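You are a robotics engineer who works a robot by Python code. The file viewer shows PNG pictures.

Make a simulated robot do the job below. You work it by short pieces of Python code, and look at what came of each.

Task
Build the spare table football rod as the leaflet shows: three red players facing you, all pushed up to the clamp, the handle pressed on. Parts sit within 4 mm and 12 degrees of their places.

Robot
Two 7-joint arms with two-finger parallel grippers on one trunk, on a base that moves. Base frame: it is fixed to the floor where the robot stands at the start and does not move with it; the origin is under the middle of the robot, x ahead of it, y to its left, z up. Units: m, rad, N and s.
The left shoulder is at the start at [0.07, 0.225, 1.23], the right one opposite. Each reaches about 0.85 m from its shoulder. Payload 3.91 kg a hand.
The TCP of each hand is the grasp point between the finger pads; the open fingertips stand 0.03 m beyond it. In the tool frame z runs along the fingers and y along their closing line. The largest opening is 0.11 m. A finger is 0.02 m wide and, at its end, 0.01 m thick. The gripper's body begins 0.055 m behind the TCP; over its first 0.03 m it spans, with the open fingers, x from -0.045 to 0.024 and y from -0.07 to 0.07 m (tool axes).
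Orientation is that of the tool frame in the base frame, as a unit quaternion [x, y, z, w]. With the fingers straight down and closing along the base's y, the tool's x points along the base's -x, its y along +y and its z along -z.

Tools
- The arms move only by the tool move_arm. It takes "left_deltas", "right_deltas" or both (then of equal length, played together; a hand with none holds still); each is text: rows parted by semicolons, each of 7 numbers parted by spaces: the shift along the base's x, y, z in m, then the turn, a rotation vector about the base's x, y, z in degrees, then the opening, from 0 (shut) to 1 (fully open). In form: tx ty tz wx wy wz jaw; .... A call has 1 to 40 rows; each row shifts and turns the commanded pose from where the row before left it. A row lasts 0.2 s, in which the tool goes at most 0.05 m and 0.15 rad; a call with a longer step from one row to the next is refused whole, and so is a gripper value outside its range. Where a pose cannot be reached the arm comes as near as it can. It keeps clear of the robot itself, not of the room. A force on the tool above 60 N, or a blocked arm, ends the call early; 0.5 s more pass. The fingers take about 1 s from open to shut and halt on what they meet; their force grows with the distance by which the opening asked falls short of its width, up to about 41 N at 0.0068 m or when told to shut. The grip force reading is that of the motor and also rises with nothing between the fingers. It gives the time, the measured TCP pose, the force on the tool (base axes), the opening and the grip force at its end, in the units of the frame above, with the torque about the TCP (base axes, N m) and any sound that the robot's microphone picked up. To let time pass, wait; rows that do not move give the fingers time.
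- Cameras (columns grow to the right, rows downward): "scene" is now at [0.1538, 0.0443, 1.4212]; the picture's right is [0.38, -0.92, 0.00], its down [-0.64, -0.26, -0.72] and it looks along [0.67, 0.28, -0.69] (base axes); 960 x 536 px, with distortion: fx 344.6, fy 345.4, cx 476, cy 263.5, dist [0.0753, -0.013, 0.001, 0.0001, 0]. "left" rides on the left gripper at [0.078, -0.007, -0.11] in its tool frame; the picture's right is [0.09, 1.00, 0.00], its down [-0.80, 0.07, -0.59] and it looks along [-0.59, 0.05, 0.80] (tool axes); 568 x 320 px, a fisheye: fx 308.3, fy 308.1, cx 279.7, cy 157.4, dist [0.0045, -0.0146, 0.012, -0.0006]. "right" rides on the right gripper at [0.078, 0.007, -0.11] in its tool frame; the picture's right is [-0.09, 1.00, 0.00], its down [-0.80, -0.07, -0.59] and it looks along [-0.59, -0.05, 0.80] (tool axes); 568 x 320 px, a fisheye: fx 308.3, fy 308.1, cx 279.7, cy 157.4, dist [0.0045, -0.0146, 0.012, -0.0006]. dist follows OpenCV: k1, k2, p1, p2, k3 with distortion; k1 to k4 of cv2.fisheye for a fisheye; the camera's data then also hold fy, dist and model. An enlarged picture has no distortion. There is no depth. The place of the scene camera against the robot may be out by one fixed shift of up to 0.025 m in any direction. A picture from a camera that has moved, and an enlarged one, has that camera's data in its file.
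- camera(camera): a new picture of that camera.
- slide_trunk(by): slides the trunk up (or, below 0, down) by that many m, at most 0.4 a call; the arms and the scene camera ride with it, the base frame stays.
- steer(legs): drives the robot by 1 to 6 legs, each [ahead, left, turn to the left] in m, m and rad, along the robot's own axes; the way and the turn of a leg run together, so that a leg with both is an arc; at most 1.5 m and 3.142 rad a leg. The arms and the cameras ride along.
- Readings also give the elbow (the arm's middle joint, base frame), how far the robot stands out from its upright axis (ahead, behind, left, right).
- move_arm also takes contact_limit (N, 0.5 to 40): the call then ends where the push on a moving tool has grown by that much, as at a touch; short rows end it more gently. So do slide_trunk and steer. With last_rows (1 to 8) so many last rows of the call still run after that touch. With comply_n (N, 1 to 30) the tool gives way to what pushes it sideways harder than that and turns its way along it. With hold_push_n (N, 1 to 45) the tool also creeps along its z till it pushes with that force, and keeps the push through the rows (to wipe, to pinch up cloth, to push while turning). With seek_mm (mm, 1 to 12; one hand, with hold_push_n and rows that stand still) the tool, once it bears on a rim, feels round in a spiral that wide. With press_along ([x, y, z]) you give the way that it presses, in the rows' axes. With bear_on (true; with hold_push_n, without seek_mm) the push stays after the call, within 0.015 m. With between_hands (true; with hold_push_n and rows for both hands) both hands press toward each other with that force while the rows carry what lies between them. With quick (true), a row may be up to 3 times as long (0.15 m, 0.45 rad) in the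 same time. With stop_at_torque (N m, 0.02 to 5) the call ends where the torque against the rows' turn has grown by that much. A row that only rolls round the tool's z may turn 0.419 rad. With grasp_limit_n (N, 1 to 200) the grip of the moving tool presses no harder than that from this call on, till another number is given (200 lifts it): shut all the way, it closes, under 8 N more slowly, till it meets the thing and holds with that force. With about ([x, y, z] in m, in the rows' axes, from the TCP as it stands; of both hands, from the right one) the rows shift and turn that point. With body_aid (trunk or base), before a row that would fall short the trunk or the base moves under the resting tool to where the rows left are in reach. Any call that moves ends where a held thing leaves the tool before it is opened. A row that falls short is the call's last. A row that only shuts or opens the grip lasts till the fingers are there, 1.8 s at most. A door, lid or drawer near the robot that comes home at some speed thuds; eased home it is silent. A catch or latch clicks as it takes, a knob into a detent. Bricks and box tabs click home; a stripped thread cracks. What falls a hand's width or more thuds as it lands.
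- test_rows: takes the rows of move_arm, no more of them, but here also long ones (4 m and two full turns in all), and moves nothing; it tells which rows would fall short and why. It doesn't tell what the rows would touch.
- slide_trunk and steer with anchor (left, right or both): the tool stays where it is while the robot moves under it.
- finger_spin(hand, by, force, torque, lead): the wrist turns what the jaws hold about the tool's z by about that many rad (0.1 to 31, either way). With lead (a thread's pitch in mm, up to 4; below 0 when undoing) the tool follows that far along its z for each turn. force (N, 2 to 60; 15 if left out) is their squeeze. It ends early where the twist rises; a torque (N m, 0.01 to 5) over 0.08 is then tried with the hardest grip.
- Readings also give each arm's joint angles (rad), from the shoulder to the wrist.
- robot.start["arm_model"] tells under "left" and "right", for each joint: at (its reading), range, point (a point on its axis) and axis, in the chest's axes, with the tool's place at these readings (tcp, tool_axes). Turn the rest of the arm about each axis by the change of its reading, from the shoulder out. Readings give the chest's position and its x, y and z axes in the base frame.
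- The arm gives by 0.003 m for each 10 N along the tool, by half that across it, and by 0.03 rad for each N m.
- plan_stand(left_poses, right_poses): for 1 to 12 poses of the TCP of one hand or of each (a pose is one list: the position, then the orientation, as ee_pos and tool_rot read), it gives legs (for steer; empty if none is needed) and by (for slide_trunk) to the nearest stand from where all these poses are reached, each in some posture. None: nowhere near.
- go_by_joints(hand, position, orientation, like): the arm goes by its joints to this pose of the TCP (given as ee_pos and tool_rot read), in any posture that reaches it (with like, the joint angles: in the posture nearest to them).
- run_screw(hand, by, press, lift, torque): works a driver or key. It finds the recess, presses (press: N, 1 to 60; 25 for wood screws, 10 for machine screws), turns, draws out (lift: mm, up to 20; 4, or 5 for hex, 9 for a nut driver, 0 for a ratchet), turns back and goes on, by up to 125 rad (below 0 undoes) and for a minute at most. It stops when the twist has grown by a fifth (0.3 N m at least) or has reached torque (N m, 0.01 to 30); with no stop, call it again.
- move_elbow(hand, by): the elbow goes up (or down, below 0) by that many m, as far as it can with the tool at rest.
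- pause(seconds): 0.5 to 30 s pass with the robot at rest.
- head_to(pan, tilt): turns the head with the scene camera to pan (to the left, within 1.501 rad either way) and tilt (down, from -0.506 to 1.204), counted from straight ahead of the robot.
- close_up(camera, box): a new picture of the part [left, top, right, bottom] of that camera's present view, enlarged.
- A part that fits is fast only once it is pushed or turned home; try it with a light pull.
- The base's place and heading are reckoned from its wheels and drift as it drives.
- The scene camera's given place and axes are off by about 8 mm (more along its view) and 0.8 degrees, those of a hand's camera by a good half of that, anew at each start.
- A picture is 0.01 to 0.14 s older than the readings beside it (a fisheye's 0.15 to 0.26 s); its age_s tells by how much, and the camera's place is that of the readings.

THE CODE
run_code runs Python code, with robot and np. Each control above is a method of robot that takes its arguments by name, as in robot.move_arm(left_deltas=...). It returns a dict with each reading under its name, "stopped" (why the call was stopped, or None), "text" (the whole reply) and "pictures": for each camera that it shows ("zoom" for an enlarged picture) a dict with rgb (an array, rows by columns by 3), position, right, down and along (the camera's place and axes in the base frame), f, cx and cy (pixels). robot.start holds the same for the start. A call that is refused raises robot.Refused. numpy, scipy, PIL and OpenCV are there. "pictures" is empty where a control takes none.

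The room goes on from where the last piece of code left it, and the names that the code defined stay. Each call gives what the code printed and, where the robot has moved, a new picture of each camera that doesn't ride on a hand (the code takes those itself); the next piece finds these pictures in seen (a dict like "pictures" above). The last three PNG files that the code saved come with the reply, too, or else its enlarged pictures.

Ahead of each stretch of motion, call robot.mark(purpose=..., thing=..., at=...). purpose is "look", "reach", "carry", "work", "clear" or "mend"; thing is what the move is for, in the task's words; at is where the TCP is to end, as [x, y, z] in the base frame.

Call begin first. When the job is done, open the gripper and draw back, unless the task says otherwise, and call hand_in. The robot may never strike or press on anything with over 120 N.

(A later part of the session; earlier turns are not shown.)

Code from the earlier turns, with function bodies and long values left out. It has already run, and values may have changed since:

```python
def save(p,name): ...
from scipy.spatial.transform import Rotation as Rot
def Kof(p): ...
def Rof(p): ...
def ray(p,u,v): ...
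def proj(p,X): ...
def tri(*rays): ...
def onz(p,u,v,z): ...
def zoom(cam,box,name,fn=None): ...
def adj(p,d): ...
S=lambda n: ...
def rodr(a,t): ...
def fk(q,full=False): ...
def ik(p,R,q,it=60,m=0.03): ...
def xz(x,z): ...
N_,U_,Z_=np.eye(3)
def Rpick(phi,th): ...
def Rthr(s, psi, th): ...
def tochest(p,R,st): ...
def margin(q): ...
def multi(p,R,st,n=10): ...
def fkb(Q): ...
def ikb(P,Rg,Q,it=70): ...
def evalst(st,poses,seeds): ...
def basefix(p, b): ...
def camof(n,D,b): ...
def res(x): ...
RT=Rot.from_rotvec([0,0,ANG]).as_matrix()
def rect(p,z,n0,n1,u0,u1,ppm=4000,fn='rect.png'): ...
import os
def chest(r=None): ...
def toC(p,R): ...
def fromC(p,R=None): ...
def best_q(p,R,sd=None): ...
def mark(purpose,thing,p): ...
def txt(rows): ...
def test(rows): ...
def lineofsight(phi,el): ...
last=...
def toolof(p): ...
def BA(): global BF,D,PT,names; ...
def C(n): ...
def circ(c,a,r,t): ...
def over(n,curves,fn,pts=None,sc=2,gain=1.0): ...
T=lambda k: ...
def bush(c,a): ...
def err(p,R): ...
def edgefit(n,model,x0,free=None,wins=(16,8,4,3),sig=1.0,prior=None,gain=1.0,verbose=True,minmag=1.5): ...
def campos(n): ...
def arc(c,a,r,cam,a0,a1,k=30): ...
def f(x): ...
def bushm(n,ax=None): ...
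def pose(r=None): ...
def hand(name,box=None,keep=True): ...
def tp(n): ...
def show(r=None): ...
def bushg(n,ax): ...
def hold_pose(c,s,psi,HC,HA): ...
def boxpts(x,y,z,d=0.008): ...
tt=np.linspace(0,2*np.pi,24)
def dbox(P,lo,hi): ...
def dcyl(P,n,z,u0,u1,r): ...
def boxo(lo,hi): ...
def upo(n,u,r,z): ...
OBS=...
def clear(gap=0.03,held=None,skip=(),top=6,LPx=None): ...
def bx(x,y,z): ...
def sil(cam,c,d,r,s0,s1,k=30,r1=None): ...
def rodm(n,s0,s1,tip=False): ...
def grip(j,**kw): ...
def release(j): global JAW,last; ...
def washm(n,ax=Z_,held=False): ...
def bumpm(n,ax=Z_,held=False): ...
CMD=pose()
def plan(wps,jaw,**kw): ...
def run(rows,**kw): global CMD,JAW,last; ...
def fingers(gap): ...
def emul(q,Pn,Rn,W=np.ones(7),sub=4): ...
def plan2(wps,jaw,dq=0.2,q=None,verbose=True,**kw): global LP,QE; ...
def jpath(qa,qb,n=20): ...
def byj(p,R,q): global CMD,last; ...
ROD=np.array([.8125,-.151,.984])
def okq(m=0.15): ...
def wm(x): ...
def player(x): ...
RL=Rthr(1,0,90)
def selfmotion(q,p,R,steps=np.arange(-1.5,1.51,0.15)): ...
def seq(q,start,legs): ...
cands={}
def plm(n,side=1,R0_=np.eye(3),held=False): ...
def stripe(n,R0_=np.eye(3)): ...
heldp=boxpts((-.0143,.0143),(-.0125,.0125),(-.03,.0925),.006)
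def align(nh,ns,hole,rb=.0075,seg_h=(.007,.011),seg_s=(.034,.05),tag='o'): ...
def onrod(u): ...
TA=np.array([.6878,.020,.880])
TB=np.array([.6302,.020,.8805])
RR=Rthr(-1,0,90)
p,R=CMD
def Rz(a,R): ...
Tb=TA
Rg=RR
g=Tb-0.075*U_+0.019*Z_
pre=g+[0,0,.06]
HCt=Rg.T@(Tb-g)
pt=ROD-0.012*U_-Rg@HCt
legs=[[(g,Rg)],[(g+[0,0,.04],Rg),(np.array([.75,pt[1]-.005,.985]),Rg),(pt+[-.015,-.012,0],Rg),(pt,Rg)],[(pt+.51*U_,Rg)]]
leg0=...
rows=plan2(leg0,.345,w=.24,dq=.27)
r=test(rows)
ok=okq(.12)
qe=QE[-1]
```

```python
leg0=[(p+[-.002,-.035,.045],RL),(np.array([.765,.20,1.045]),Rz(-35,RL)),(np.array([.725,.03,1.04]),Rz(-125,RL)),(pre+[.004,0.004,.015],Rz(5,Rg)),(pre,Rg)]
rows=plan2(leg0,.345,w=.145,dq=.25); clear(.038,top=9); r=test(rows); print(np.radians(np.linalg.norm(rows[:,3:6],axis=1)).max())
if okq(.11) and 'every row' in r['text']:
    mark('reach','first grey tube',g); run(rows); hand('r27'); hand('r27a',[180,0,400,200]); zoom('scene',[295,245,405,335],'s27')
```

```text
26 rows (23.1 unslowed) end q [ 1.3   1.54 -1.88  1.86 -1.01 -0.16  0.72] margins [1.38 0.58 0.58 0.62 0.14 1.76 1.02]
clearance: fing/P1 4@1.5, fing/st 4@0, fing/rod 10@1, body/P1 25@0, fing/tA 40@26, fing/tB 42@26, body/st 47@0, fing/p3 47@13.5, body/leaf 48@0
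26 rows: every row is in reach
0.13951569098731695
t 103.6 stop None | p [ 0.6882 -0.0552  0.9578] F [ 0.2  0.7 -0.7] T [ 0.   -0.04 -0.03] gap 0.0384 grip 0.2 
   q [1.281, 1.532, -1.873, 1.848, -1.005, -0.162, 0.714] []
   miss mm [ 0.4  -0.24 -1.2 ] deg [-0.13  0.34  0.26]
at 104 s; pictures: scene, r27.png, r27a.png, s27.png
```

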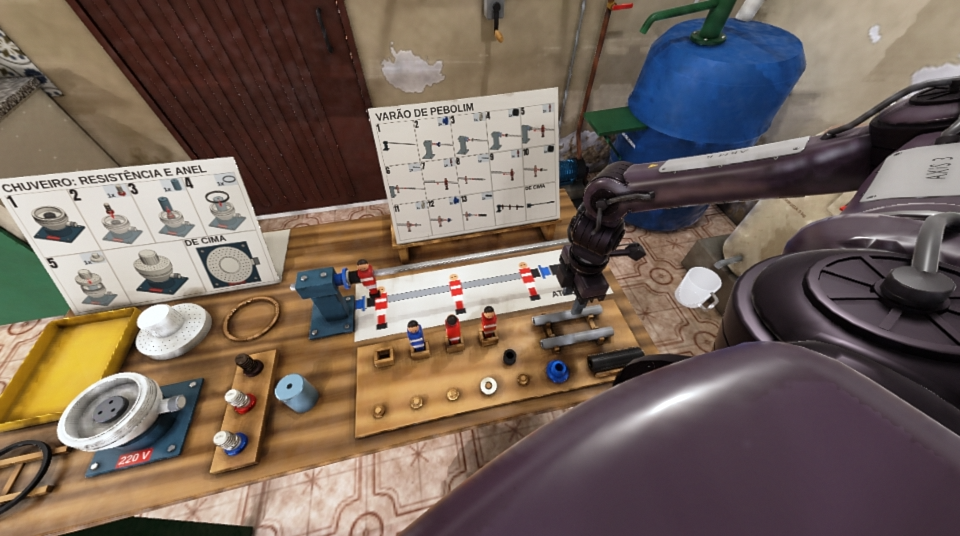

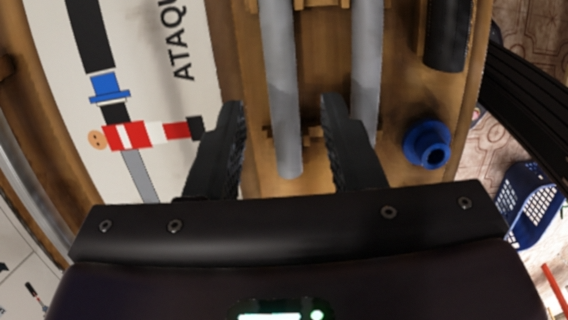

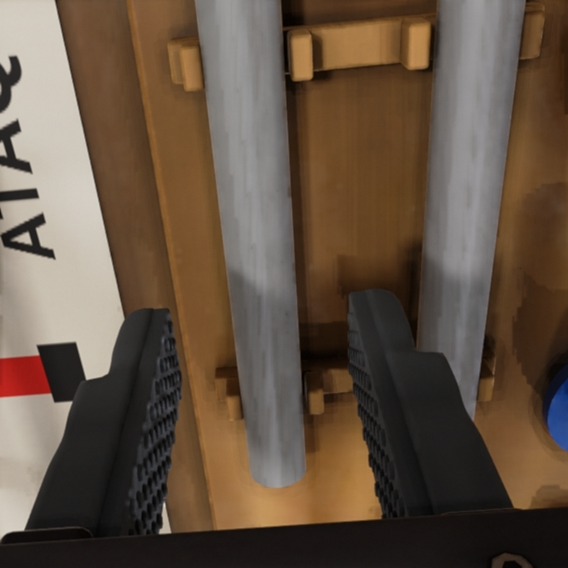

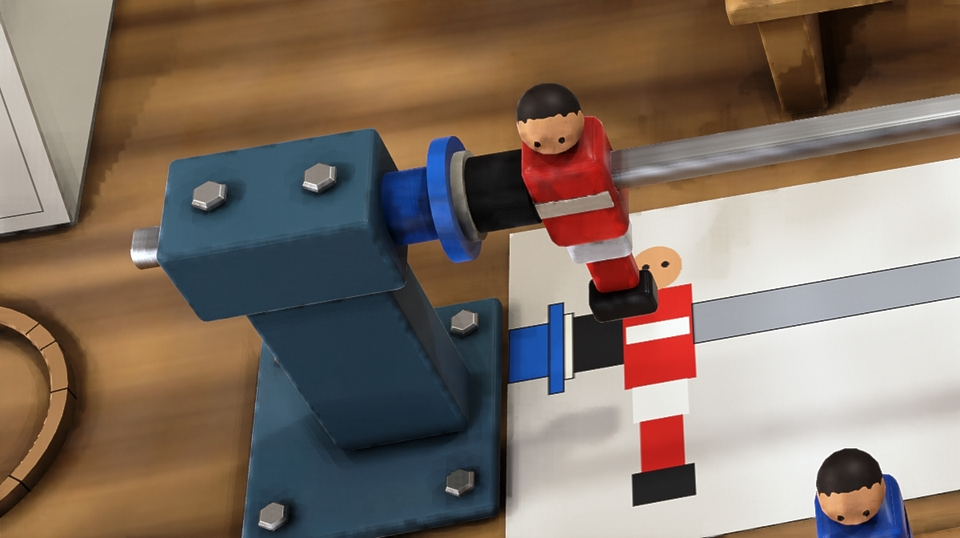

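```python
def tubem(n,s0,s1,end=True):
    cam=campos(n)
    def m(x):
        d=np.array([x[4],1,x[5]]); L=sil(cam,x[:3],d,x[3],s0,s1)
        if end: L.append(arc(x[:3],d,x[3],cam,-60,60,20))
        return L
    return m
n='r27a'
xa,E=edgefit(n,tubem(n,-.11,-.005),np.r_[TA,.01,0,0],free=[0,1,2,4],wins=(14,8,4,3))
xa2,E=edgefit(n,tubem(n,-.11,-.005),np.r_[TA,.01,0,0],free=[0,1,3,4],wins=(14,8,4,3))
xb,E2=edgefit(n,tubem(n,-.11,-.04,False),np.r_[TB,.01,0,0],free=[0,2,4],wins=(14,8,4,3))
over(n,tubem(n,-.11,-.005)(xa)+tubem(n,-.11,-.04,False)(xb),'o.png',np.vstack([E,E2]),sc=1)
print([RT.T@onz(C(n),u,v,.885) for u,v in[(186,65),(301,55),(316,390),(416,42)]])
```

```text
r27a fit [ 0.6879  0.0229  0.8781  0.01   -0.0005  0.    ] n 80 / 80 med 0.23
r27a fit [ 0.6879  0.0214  0.88    0.0099 -0.0005  0.    ] n 80 / 80 med 0.25
r27a fit [0.6312 0.02   0.8778 0.01   0.0009 0.    ] n 60 / 60 med 0.23
[array([ 0.7012, -0.1069,  0.885 ]), array([ 0.674 , -0.1066,  0.885 ]), array([ 0.6737, -0.0133,  0.885 ]), array([ 0.6472, -0.1069,  0.885 ])]
at 104 s; pictures: o.png
```

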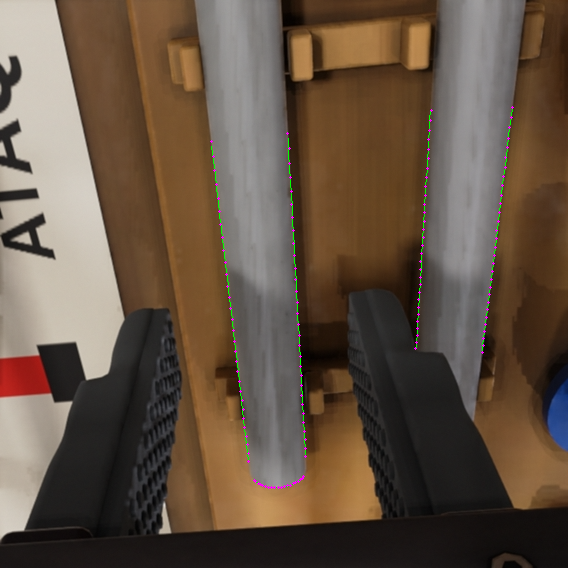

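```python
TA=np.array([.6879,.022,.879]); g=np.array([.6877,-.056,.898])
rows=plan2([(g,RR)],0.345,v=0.016); test(rows); run(rows)
grip(0,grasp_limit_n=25)
hand('r28a',[180,0,400,200],False); n='r28a'; p,R=tp(n)
xa,E=edgefit(n,tubem(n,-.135,-.10,False),np.r_[TA,.01,0,0],free=[0,2],wins=(14,8,4,3)); print(R.T@(xa[:3]-p))
xa2,E=edgefit(n,tubem(n,-.135,-.10,False),np.r_[TA,.01,0,0],free=[0,3,4],wins=(14,8,4,3))
over(n,tubem(n,-.135,-.10,False)(xa),'o.png',E,sc=1)
HC=R.T@(np.array([p[0],.022,.879])-p); HA=R.T@U_; print(HC,HA)
```

```text
6 rows (3.8 unslowed) end q [ 1.18  1.4  -1.95  1.71 -0.82 -0.16  0.7 ] margins [1.7  1.05 0.62 0.68 0.48 1.84 2.28]
6 rows: every row is in reach
t 105.3 stop None | p [ 0.6887 -0.0554  0.8964] F [ 0.5 -1.   0.5] T [-0.02 -0.01  0.  ] gap 0.0384 grip 0.1 
   q [1.155, 1.403, -1.929, 1.705, -0.819, -0.161, 0.696] []
   miss mm [ 0.97  0.57 -1.6 ] deg [-0.13  0.34  0.26]
t 106.7 stop None | p [ 0.6883 -0.0559  0.8969] F [-0.5 -0.  -0.2] T [-0.02  0.01 -0.02] gap 0.0184 grip 23.3 
   q [1.154, 1.403, -1.927, 1.707, -0.82, -0.164, 0.696] []
   miss mm [ 0.58  0.13 -1.1 ] deg [-0.31  0.19  0.26]
r28a fit [0.6883 0.022  0.8785 0.01   0.     0.    ] n 60 / 60 med 0.25
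[-0.078  -0.0004  0.0181]
r28a fit [0.6885 0.022  0.879  0.01   0.0019 0.    ] n 60 / 60 med 0.22
[-0.078  -0.0004  0.0175] [-1.     -0.004  -0.0049]
at 107 s; pictures: scene, o.png
```

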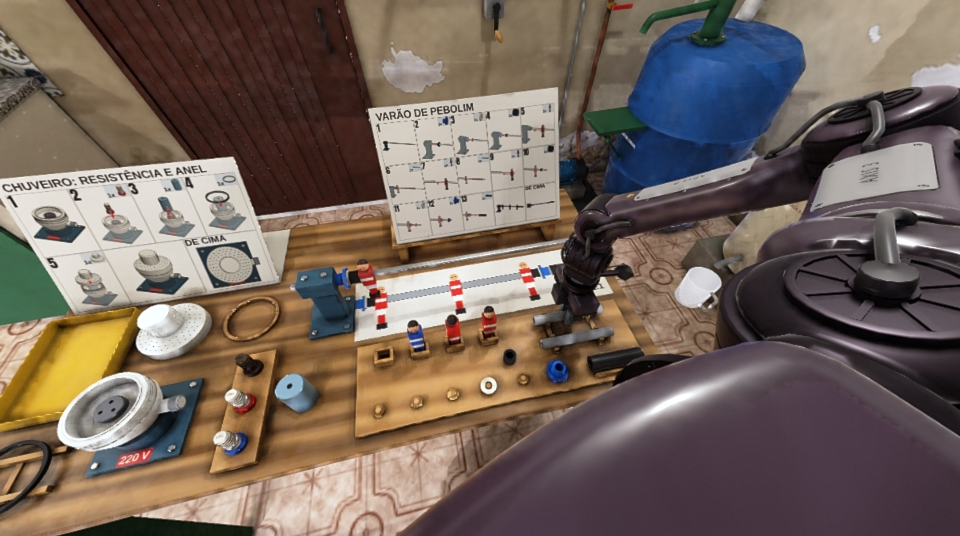

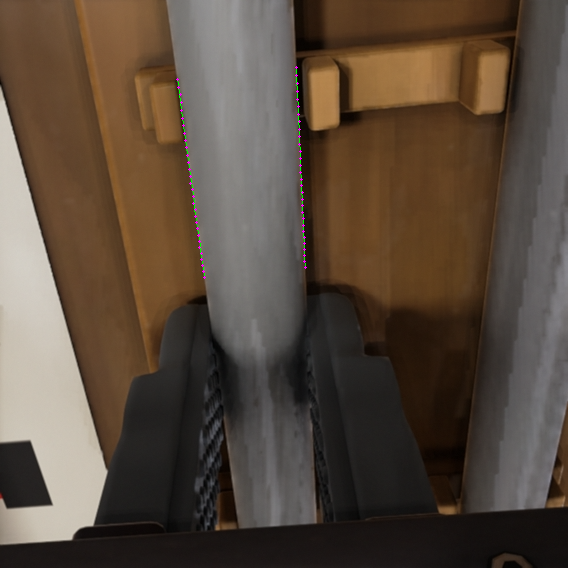

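```python
ROD=np.array([.8119,-.149,.9838]); OBS.pop('tA'); OBS['cr']=boxo([.61,-.113,.85],[.708,-.005,.886])
pt=ROD+[0,-.014-.078,.0182]; p,R=CMD
wps=[(p+[0,0,.04],RR),(np.array([.745,pt[1]+.02,.985]),RR),(pt+[-.018,-.014,0],RR),(pt,RR)]
heldt=np.vstack([circ([a,0,.018],[1,0,0],.01,tt) for a in np.linspace(-.078,.081,12)])
rows=plan2(wps,0.0,v=.035); clear(0.02,heldt,skip=('board','table','cr'),top=6); r=test(rows)
if 'every row' in r['text'] and okq(0.12):
    mark('carry','first grey tube',pt); run(rows); hand('r29'); zoom('scene',[570,205,670,265],'s29')
```

```text
11 rows (8.7 unslowed) end q [ 1.33  1.42 -1.78  1.01 -1.17  0.2   0.09] margins [1.64 0.94 0.66 0.73 0.3  1.81 2.3 ]
clearance: held/rod 14@11, fing/tB 15@0, held/tB 32@0, body/rod 35@4.5, fing/rod 47@5.5, body/leaf 48@11
11 rows: every row is in reach
t 109.9 stop None | p [ 0.8098 -0.2393  1.0012] F [-0.1  0.6  0.4] T [-0.01 -0.03 -0.01] gap 0.0184 grip 23.6 
   q [1.248, 1.431, -1.684, 1.03, -1.173, 0.176, 0.08] []
   miss mm [-2.06  1.75 -0.8 ] deg [-0.22  0.26  0.26]
at 110 s; pictures: scene, r29.png, s29.png
```

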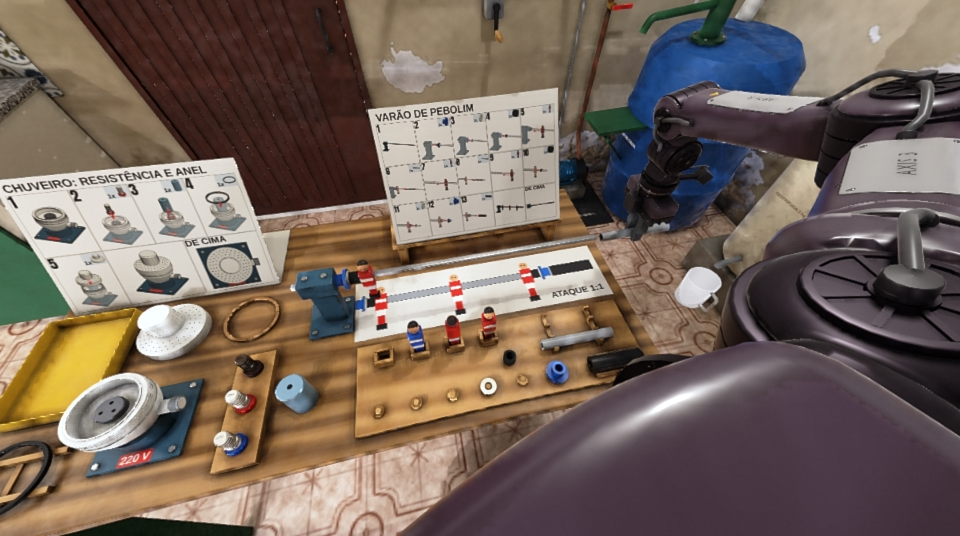

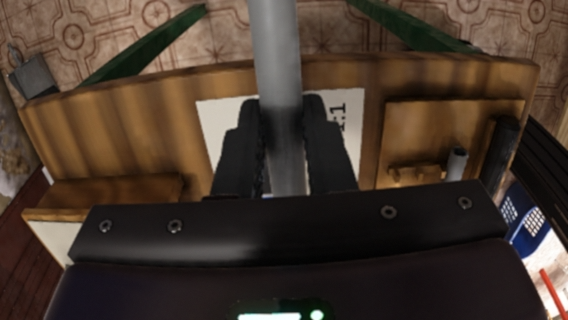

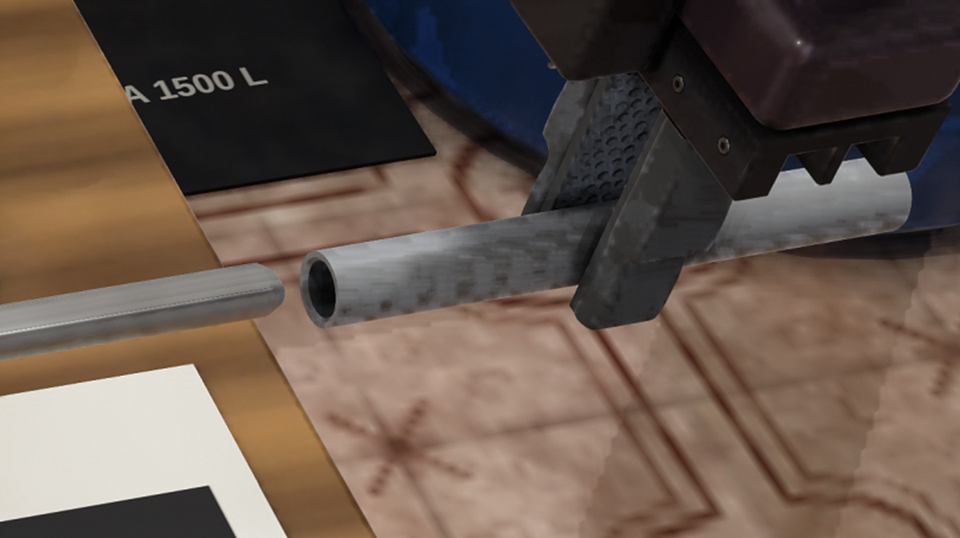

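```python
def tubeoff(ns,r=.01,s=(-.06,-.004),u0=-.161,seg=(.01,.07)):
    xs,E=edgefit(ns,rodm(ns,*seg),np.r_[ROD,.007,0,0],free=[2,5],wins=(20,10,5,3))
    xt,E2=edgefit(ns,tubem(ns,*s,False),np.r_[ROD[0],u0,xs[2]-.002,r,0,0],free=[2,5],wins=(16,10,5,3),gain=1.3)
    over(ns,rodm(ns,*seg)(xs)+tubem(ns,*s,False)(xt),'o.png',np.vstack([E,E2]),sc=1,gain=1.3)
    v=campos(ns)-ROD; v[1]=0; v/=np.linalg.norm(v); e=np.array([v[2],0,-v[0]])
    off=(xt[2]-xs[2])*e[2]; print('seen direction',e,'part - rod mm %.2f'%(off*1e3),'tilt deg %.2f'%np.degrees((xt[5]-xs[5])*e[2])); return off,e
off,ev=tubeoff('s29')
```

```text
s29 fit [ 0.8119 -0.149   0.9848  0.007   0.     -0.0065] n 60 / 60 med 0.24
s29 fit [ 0.8119 -0.161   0.981   0.01    0.     -0.0085] n 60 / 60 med 0.27
seen direction [0.7736 0.     0.6336] part - rod mm -2.46 tilt deg -0.07
at 110 s; pictures: o.png
```

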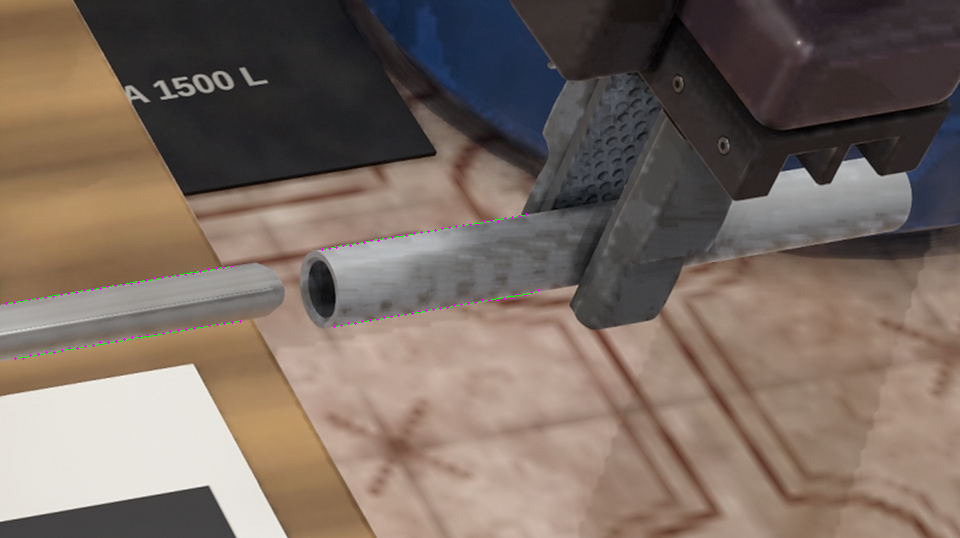

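```python
p,R=CMD; e=p+np.array([.001,.009,.0004]); run(plan2([(e,R)],0.0,v=0.005,ease=False))
zoom('scene',[570,205,670,265],'s30'); os.remove('s30.png'); off,ev=tubeoff('s30',u0=-.153)
pm,Rm_=pose(); c=pm+Rm_@np.array([-.078,0,.018]); dr=(ROD-c)*[1,0,1]; print('by reading',dr*1e3,dr@ev*1e3)
d=dr+ev*(-off-dr@ev); print(d*1e3)
if np.linalg.norm(d)<0.002:
    p,R=CMD; d*=0.6; e=p+d+0.075*U_
    rows=plan2([(p+d+0.003*U_,R),(e,R)],0.0,v=0.008,ease=False,blend=0); test(rows)
    mark('carry','first grey tube',e); run(rows,contact_limit=12); zoom('scene',[540,205,660,275],'s31')
```

```text
2 rows (1.8 unslowed) end q [ 1.25  1.42 -1.68  1.05 -1.18  0.16  0.11] margins [1.71 1.14 0.89 1.   0.29 1.84 2.9 ]
t 110.6 stop None | p [ 0.8126 -0.232   1.0004] F [-0.7  0.2  0.1] T [-0.   -0.02  0.03] gap 0.0184 grip 23.6 
   q [1.248, 1.426, -1.679, 1.045, -1.175, 0.166, 0.099] []
   miss mm [-0.31 -0.03 -2.  ] deg [-0.31  0.19  0.26]
s30 fit [ 0.8119 -0.149   0.9849  0.007   0.     -0.0064] n 60 / 60 med 0.27
s30 fit [ 0.8119 -0.153   0.983   0.01    0.     -0.0066] n 60 / 60 med 0.5
seen direction [0.7736 0.     0.6336] part - rod mm -1.17 tilt deg -0.01
by reading [-0.2755  0.      1.8184] 0.9389891569550872
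[-0.0973  0.      1.9644]
10 rows (9.4 unslowed) end q [ 1.27  1.4  -1.65  1.25 -1.2   0.07  0.31] margins [1.7  1.14 0.89 1.04 0.27 1.86 2.69]
10 rows: every row is in reach
t 114.9 stop None | p [ 0.8116 -0.1559  1.0032] F [-2.7 -1.1  1.3] T [0.02 0.09 0.05] gap 0.0184 grip 23.5 
   q [1.246, 1.405, -1.627, 1.243, -1.201, 0.07, 0.295] []
   miss mm [-1.26  1.11 -0.38] deg [-0.13  0.34  0.26]
at 115 s; pictures: scene, o.png, s31.png
```

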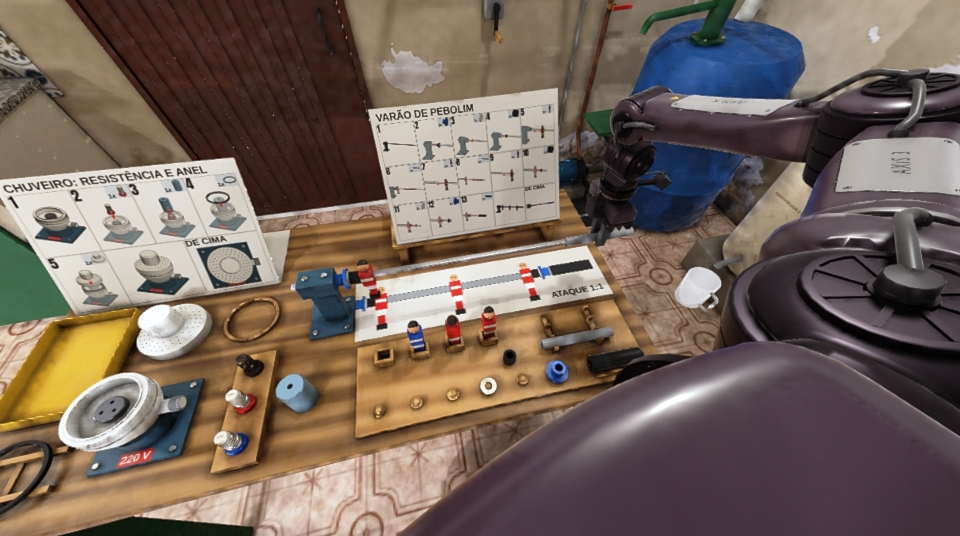

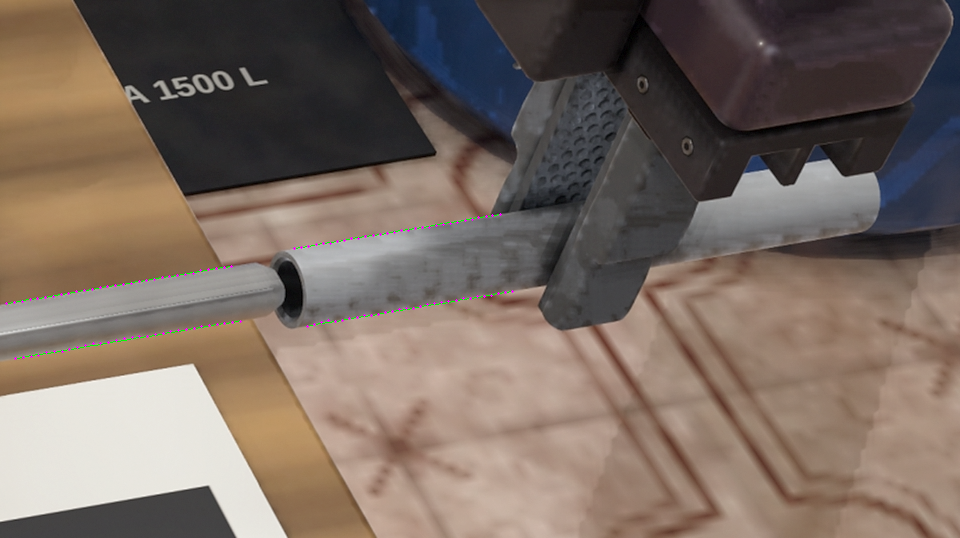

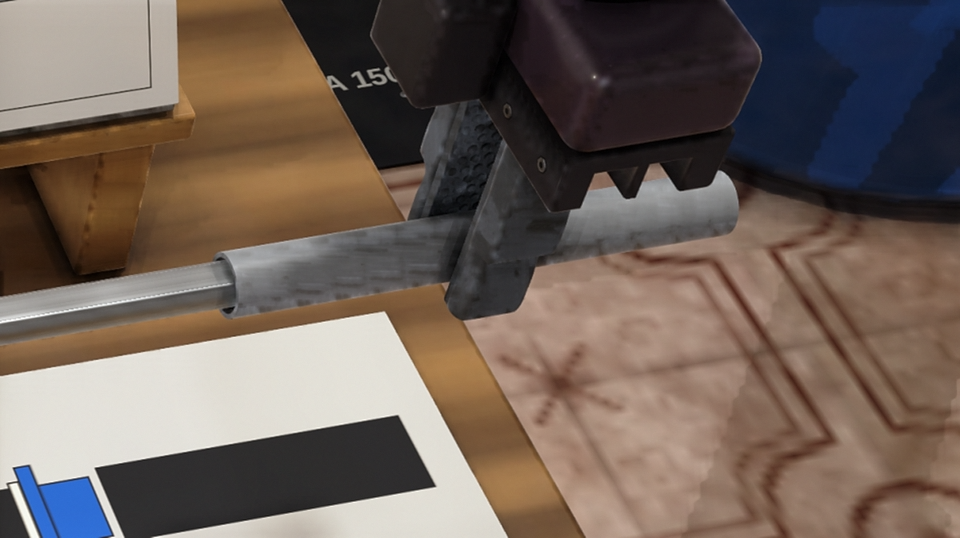

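```python
p,R=CMD; e=np.array([p[0]-.0012,.256,p[2]-.0003])
rows=plan2([(p+[-.0008,.05,0],R),(e,R)],0.0,v=0.02); clear(0.02,skip=('rod',)); r=test(rows)
mark('carry','first grey tube',[e[0],.269,e[2]]); run(rows)
if last['stopped'] is None and np.linalg.norm(last['right_wrist_force'])<9:
    e=e+0.024*U_; rows=plan2([(e,R)],0.0,v=0.003,ease=False)
    mark('work','push the first tube up to the player',[e[0],.269,e[2]]); run(rows,contact_limit=8)
zoom('scene',[320,235,480,325],'s32')
```

```text
23 rows (20.7 unslowed) end q [ 1.33  0.52 -1.58  1.07 -1.36 -0.12  0.99] margins [1.64 0.92 0.94 1.04 0.11 1.88 2.01]
clearance: body/leaf 47@0, body/P1 55@23, back/leaf 57@0, wrist/leaf 69@0, back/P1 76@23, fing/P1 81@23
23 rows: every row is in reach
t 119.8 stop None | p [0.8109 0.2564 1.0017] F [ 0.2 -0.6  1.5] T [ 0.05 -0.05 -0.01] gap 0.0184 grip 23.8 
   q [1.372, 0.532, -1.662, 1.117, -1.325, -0.07, 1.03] []
   miss mm [-0.69  0.36 -1.58] deg [-0.06  0.25  0.1 ]
8 rows (8.0 unslowed) end q [ 1.38  0.45 -1.67  1.03 -1.33 -0.06  1.03] margins [1.59 0.85 0.9  0.99 0.14 1.94 1.97]
t 121.9 stop stopped in row 8 (right hand): the force on the tool changed by as much as was asked; the commanded pose now lies on the row's line, as far along as the tool got | p [0.8116 0.2713 1.002 ] F [-1.7 -3.7  3.2] T [ 0.04  0.02 -0.01] gap 0.0184 grip 23.4 
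   q [1.374, 0.476, -1.662, 1.052, -1.335, -0.059, 1.019] []
   rebased; clock: 121.9
at 122 s; pictures: scene, s32.png
```

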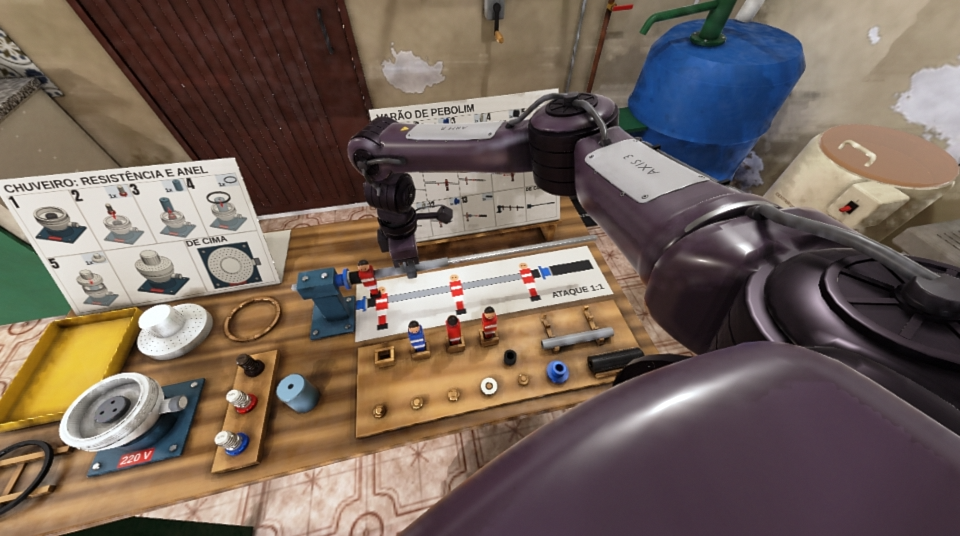

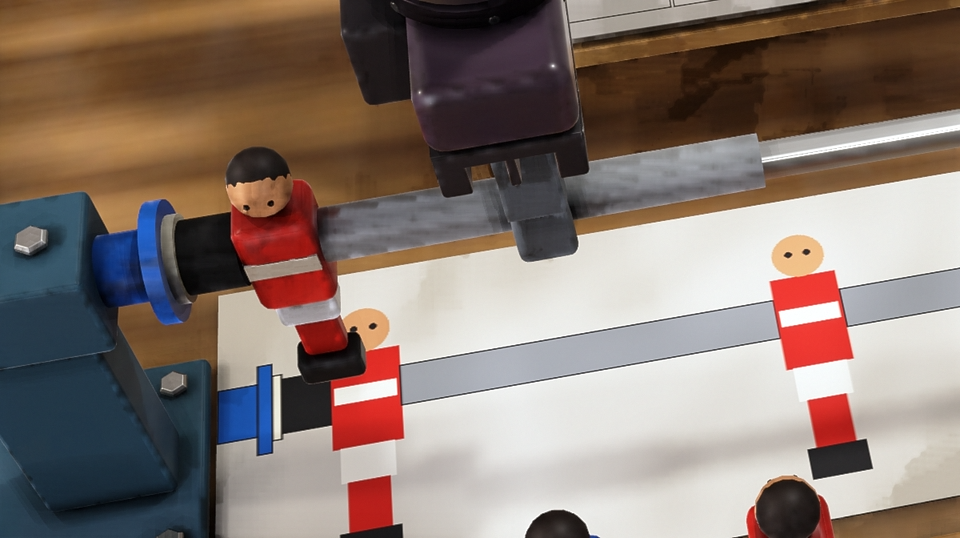

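```python
OBS['T1']=lambda P:dcyl(P,ROD[0],ROD[2],.19,.348,.01)
P3=np.array([.676,.128,.9383]); g=P3+[0,0,.012]; pre=P3+[0,0,.085]; p,R=CMD
for tl in(0,8,14):
    Rx=Rthr(-1,tl,90)
    wps=[(p+[0,-.005,.033],Rthr(-1,tl/2,90)),(np.array([.745,.19,1.045]),Rx),(pre+[.006,.004,.015],RR),(pre,RR)]
    rows=plan2(wps,.38,v=.035); clear(.042); cands[tl]=(rows,LP,QE)
    pt=ROD+[0,-.03,.012]
    legs=[[(g,RR)],[(g+[0,0,.045],RR),(np.array([.742,.10,1.0]),RR),(np.array([.75,-.14,1.0]),RR),(pt+[-.025,-.025,.002],RR),(pt,RR)],[(pt+.355*U_,RR)]]
    print('   ',seq(QE[-1],(pre,RR),legs))
```

```text
9 rows (6.8 unslowed) end q [ 1.31  1.11 -1.63  1.97 -1.34 -0.22  1.28] margins [1.55 0.89 0.91 0.55 0.05 1.79 1.71]
clearance: fing/T1 10@1.5, fing/p3 11@9, fing/rod 13@1.5, fing/p2 31@5, body/P1 42@0, body/leaf 48@0
    (array([1.6454, 0.9979, 0.8644, 0.5472, 0.1222, 1.7034, 1.7207]), array([ 1.3217,  0.7584, -1.6188,  1.2694, -1.3078, -0.1085,  0.9497]), 27)
9 rows (6.8 unslowed) end q [ 1.32  1.11 -1.65  1.97 -1.34 -0.22  1.28] margins [1.55 0.91 0.91 0.55 0.09 1.75 1.7 ]
clearance: fing/T1 10@0, fing/p3 11@9, fing/rod 13@0, fing/p2 29@5.5, body/P1 42@0, body/leaf 48@0
    (array([1.6343, 0.9979, 0.8442, 0.546 , 0.1296, 1.7085, 1.7183]), array([ 1.3328,  0.758 , -1.6379,  1.2721, -1.2999, -0.0985,  0.9552]), 27)
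10 rows (6.8 unslowed) end q [ 1.33  1.11 -1.66  1.97 -1.33 -0.21  1.29] margins [1.55 0.9  0.9  0.55 0.1  1.63 1.67]
clearance: fing/T1 10@1, fing/p3 11@10, fing/rod 13@1, fing/p2 27@6, body/P1 42@0, body/leaf 48@0
    (array([1.6259, 0.9979, 0.829 , 0.5452, 0.1351, 1.7124, 1.7166]), array([ 1.3412,  0.7575, -1.6522,  1.2741, -1.2939, -0.091 ,  0.9594]), 27)
at 122 s; pictures: none, as the robot has not moved
```

```python
rows,LP,QE=cands[8]; r=test(rows)
mark('clear','first grey tube',p); release(0.38)
mark('reach','second red player',g); run(rows)
hand('r33a',[225,10,335,130],False); n='r33a'
x,E=edgefit(n,plm(n,-1),np.r_[P3,0,0,0,.012,.0143,0,-.022,.0074],free=[0,1,5],wins=(24,12,6,4,3),gain=1.3); over(n,plm(n,-1)(x),'o.png',E,gain=1.3,sc=1)
```

```text
9 rows: every row is in reach
open 0.0412 None
t 126.7 stop None | p [0.676  0.1283 1.0234] F [ 0.5  0.1 -0.7] T [-0.02  0.   -0.01] gap 0.0412 grip 0.0 
   q [1.463, 1.115, -1.815, 1.99, -1.269, -0.182, 1.306] []
   miss mm [-0.01  0.32  0.1 ] deg [ 0.16 -0.01 -0.31]
r33a fit [ 0.6752  0.1271  0.9383  0.      0.      0.0082  0.012   0.0143  0.     -0.022   0.0074] n 128 / 133 med 0.56
at 127 s; pictures: scene, o.png
```

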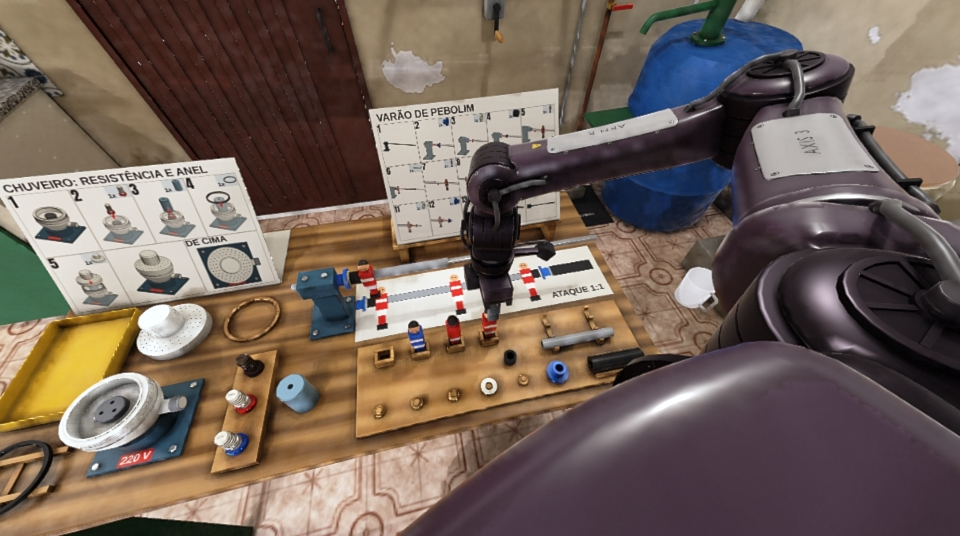

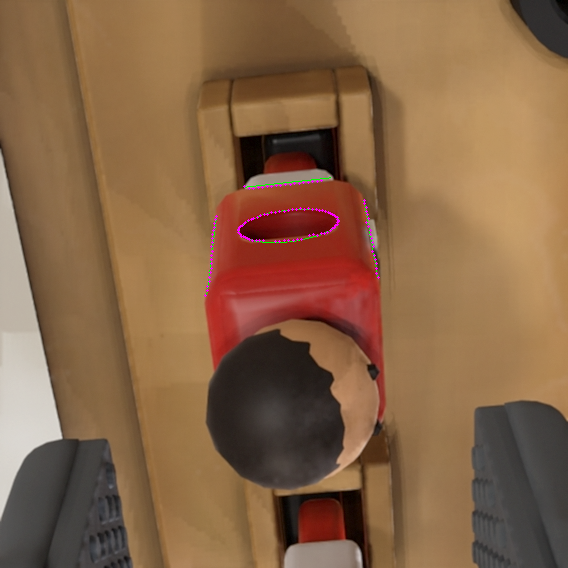

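```python
P3=x[:3].copy(); g=P3+[0,0,.012]
rows=plan2([(g,RR)],0.38,v=0.02); clear(.042,skip=('p3',),top=3); test(rows); run(rows); grip(0,grasp_limit_n=30)
hand('r34a',[225,60,345,200],False); n='r34a'; p,R=tp(n)
x1,E=edgefit(n,plm(n,-1,held=True),np.r_[p[0],P3[1],.9383,0,0,0,.012,.0143,0,-.022,.0074],free=[0,1,2,9],wins=(16,8,4,3),gain=1.3); HCp=R.T@(x1[:3]-p); print(HCp)
if abs(HCp[1])<.001 and abs(HCp[2]-.012)<.003:
    OBS.pop('p3'); hz=0.5*(HCp[2]+p[2]-.9383); print(hz)
    pt=ROD+[0,-.014-.0143+HCp[0],hz]; p,R=CMD
    wps=[(p+[0,0,.045],RR),(np.array([.735,.06,1.0]),RR),(np.array([.755,-.14,1.0]),RR),(pt+[-.022,-.018,.001],RR),(pt,RR)]
    rows=plan2(wps,0.0); clear(0.025,heldp,skip=('board','table','sock'),top=6); r=test(rows)
    if 'every row' in r['text'] and okq(0.1):
        mark('carry','second red player',pt); run(rows); zoom('scene',[565,205,635,265],'s35')
        def holeoff(ns,u0):
            xs,E=edgefit(ns,rodm(ns,.01,.06),np.r_[ROD,.007,0,-.0064],free=[2],wins=(20,10,5,3))
            hm=lambda x:[arc(x,U_,.0074,x+np.array([0,0,-1.]),-135,135,60)]
            xh,E2=edgefit(ns,hm,np.array([ROD[0],u0,xs[2]]),free=[1,2],wins=(20,12,8,5,3),gain=1.5)
            over(ns,rodm(ns,.01,.06)(xs)+hm(xh),'o.png',np.vstack([E,E2]),sc=1,gain=1.3); off=(xh[2]-xs[2])*ev[2]; print('part - rod mm %.2f'%(off*1e3)); return off
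        off=holeoff('s35',-.162); os.remove('s35.png'); pm,_=pose(); dr=(ROD-pm+[0,0,hz])*[1,0,1]; print('rod - part by reading',dr*1e3,dr@ev*1e3)
```

```text
6 rows (3.7 unslowed) end q [ 1.32  1.03 -1.89  1.84 -1.09 -0.26  1.22] margins [1.52 1.43 0.68 0.55 0.22 1.75 1.71]
clearance: body/p2 28@6, fing/sock 39@6, fing/k2 42@6
6 rows: every row is in reach
t 129.0 stop None | p [0.6764 0.1267 0.9511] F [-0.3 -0.8 -0.4] T [ 0.04 -0.03  0.01] gap 0.0412 grip 0.1 
   q [1.309, 1.047, -1.866, 1.852, -1.091, -0.267, 1.211] []
   miss mm [ 1.25 -0.33  0.8 ] deg [ 0.16 -0.01 -0.31]
t 130.7 stop None | p [0.6764 0.1265 0.9516] F [ 0.  -0.3  0.2] T [-0.07 -0.04  0.01] gap 0.0243 grip 27.4 
   q [1.307, 1.051, -1.864, 1.852, -1.089, -0.264, 1.208] []
   miss mm [ 1.22 -0.53  1.3 ] deg [ 0.41  0.04 -0.31]
r34a fit [ 0.6764  0.1292  0.9383  0.      0.      0.      0.012   0.0143  0.     -0.032   0.0074] n 81 / 93 med 0.25
[-0.0026  0.      0.0133]
0.01329617494162233
13 rows (10.8 unslowed) end q [ 1.42  1.4  -1.88  1.19 -1.14  0.14  0.27] margins [1.54 1.01 0.69 0.61 0.26 1.76 1.77]
clearance: fing/rod 11@9.5, held/rod 17@13, held/k2 26@0, body/p2 28@0, held/cr 30@5.5, fing/k2 45@0
13 rows: every row is in reach
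t 133.9 stop None | p [ 0.8099 -0.1793  0.9961] F [-0.6  0.1  0.7] T [-0.02  0.01 -0.01] gap 0.0243 grip 27.4 
   q [1.344, 1.424, -1.784, 1.21, -1.14, 0.119, 0.269] []
   miss mm [-1.98  0.6  -1.  ] deg [-0.03 -0.32 -0.06]
s35 fit [ 0.8119 -0.149   0.9848  0.007   0.     -0.0064] n 60 / 60 med 0.19
s35 fit [ 0.8119 -0.162   0.9833] n 60 / 60 med 0.25
part - rod mm -0.97
rod - part by reading [1.9827 0.     0.9962] 2.165058885998329
at 134 s; pictures: scene, o.png
```

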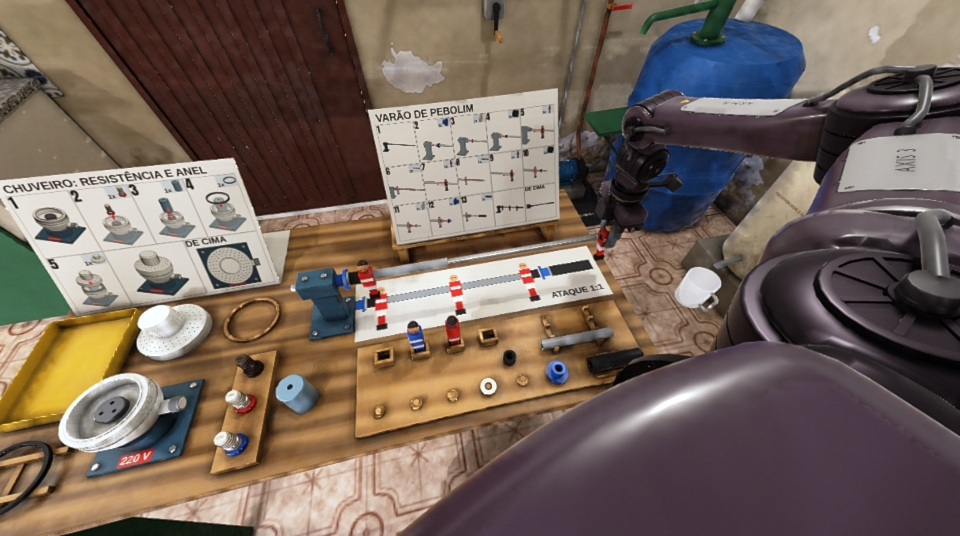

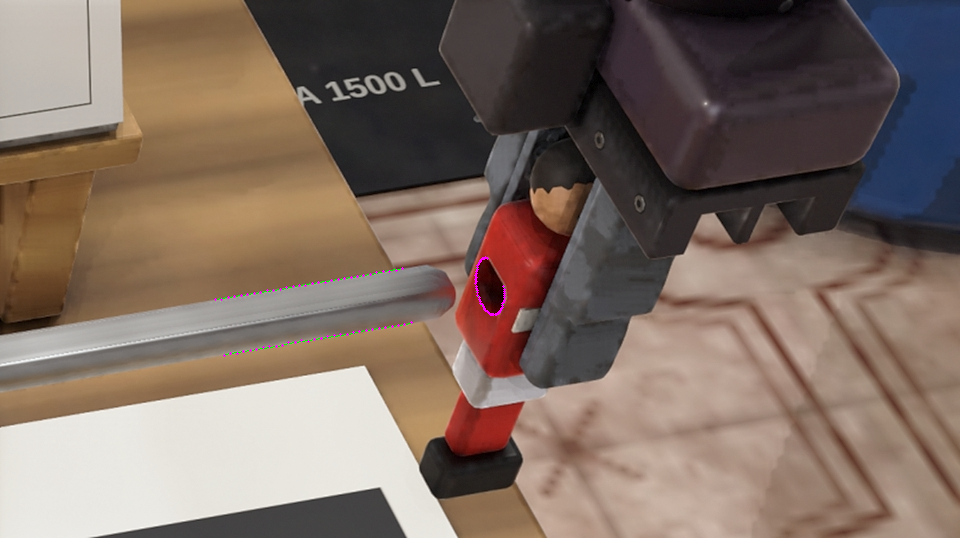

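```python
p,R=CMD; e=p+[.0002,.05,-.0003]
mark('carry','second red player',[e[0],.173,e[2]]); run(plan2([(e,R)],0.0,v=0.01,ease=False),contact_limit=14)
if last['stopped'] is None and np.linalg.norm(last['right_wrist_force'])<8:
    F=RT.T@np.array(last['right_wrist_force']); e=np.array([e[0]+F[0]*.00015,.160,e[2]+F[2]*.0003])
    rows=plan2([(e,R)],0.0,v=0.02); test(rows); run(rows)
    if last['stopped'] is None and np.linalg.norm(last['right_wrist_force'])<9:
        e=e+0.027*U_; mark('work','push the second player up to the tube',[e[0],.173,e[2]]); run(plan2([(e,R)],0.0,v=0.003,ease=False),contact_limit=8)
zoom('scene',[320,235,500,335],'s36')
```

```text
6 rows (5.0 unslowed) end q [ 1.36  1.38 -1.77  1.3  -1.17  0.06  0.39] margins [1.61 1.16 0.79 1.19 0.3  1.9  2.61]
t 136.3 stop None | p [ 0.8125 -0.1315  0.996 ] F [-1.7 -1.4  5.9] T [0.03 0.03 0.03] gap 0.0243 grip 27.5 
   q [1.335, 1.381, -1.765, 1.299, -1.141, 0.068, 0.391] []
   miss mm [ 0.43 -1.58 -0.8 ] deg [-0.03 -0.32 -0.22]
17 rows (14.5 unslowed) end q [ 1.36  0.8  -1.69  1.31 -1.27 -0.07  0.96] margins [1.61 1.2  0.8  1.09 0.2  1.93 2.04]
17 rows: every row is in reach
t 139.9 stop None | p [0.812  0.1589 0.9986] F [-1.9 -1.7 -1. ] T [-0.04  0.05  0.04] gap 0.0243 grip 27.9 
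   q [1.363, 0.826, -1.669, 1.34, -1.29, -0.084, 0.962] []
   miss mm [ 0.13 -1.14  0.03] deg [-0.1  -0.23 -0.06]
9 rows (9.0 unslowed) end q [ 1.37  0.74 -1.67  1.28 -1.31 -0.08  0.99] margins [1.6  1.14 0.9  1.19 0.16 1.93 2.02]
t 142.1 stop stopped in row 8 (right hand): the force on the tool changed by as much as was asked; the commanded pose now lies on the row's line, as far along as the tool got | p [0.8124 0.1751 0.9978] F [-2.1 -3.3  0.4] T [-0.06  0.01  0.05] gap 0.0243 grip 27.8 
   q [1.361, 0.778, -1.662, 1.309, -1.302, -0.087, 0.981] []
   rebased; clock: 142.1
at 142 s; pictures: scene, s36.png
```

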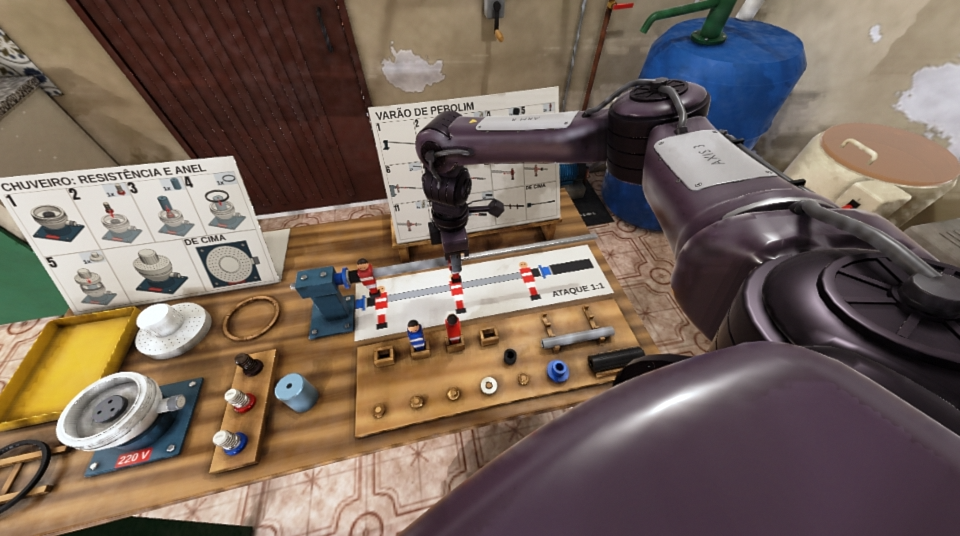

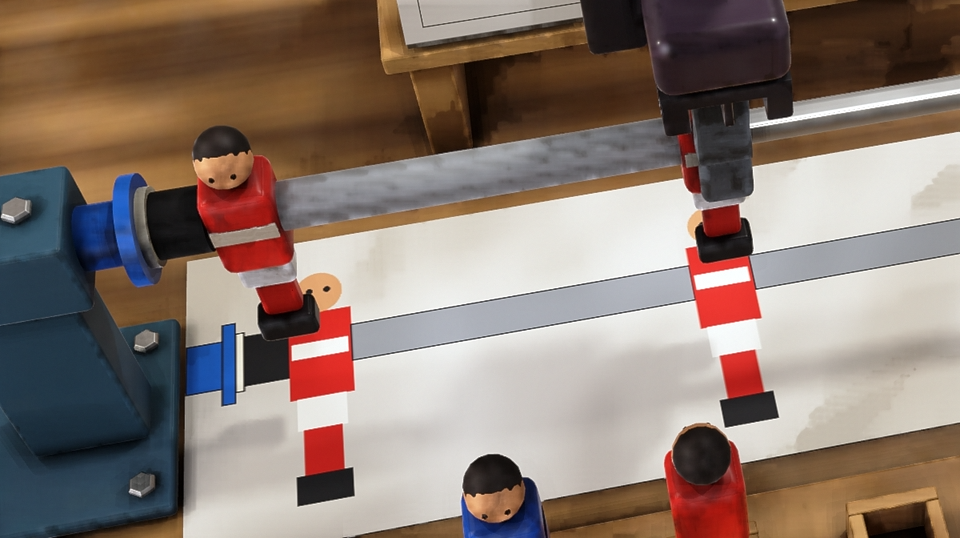

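```python
OBS['P2']=onrod(.177); OBS['h']=lambda P:np.minimum(dcyl(P,.5718,.8765,-.177,-.064,.0165),dbox(P,[.549,-.168,.85],[.595,-.074,.872]))
TB=np.array([.6312,.022,.879]); g=np.array([.631,-.056,.898]); pre=g+[0,0,.055]; p,R=CMD
wps=[(p+[-.001,-.03,.04],RR),(np.array([.73,.04,1.03]),RR),(pre+[.008,.008,.02],RR),(pre,RR)]
clear(.037,LPx=(np.array([g]),np.array([RR])),skip=('tB','cr'))
rows=plan2(wps,.335,v=.04); clear(.037); r=test(rows)
if okq(.08) and 'every row' in r['text']:
    mark('clear','second red player',p); release(0.335)
    mark('reach','second grey tube',g); run(rows); hand('r37a',[180,0,400,200],False); hand('r37b',[300,0,480,180]); n='r37a'
    xa,E=edgefit(n,tubem(n,-.11,-.005),np.r_[TB,.01,0,0],free=[0,1,2,4],wins=(14,8,4,3)); over(n,tubem(n,-.11,-.005)(xa),'o.png',E,sc=1)
```

```text
clearance: fing/board 7@0, fing/h 9@0, fing/table 15@0, fing/b2 33@0, body/h 60@0, body/b2 62@0
11 rows (8.6 unslowed) end q [ 1.16  1.64 -1.84  2.03 -0.94 -0.26  0.75] margins [1.55 0.92 0.72 0.47 0.09 1.75 2.01]
clearance: fing/P2 3@1.5, fing/T1 9@0, fing/rod 11@0, body/P2 25@0, fing/tB 34@11, fing/cr 37@11
11 rows: every row is in reach
open 0.0363 None
t 146.0 stop None | p [ 0.6317 -0.057   0.9537] F [-0.2 -0.3 -0.2] T [-0.    0.04  0.04] gap 0.0363 grip 0.1 
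   q [1.162, 1.651, -1.85, 2.023, -0.916, -0.246, 0.724] []
   miss mm [ 0.73 -1.03  0.7 ] deg [ 0.48 -0.04  0.1 ]
r37a fit [0.6307 0.0213 0.8773 0.01   0.0004 0.    ] n 80 / 80 med 0.23
at 146 s; pictures: scene, r37b.png, o.png
```

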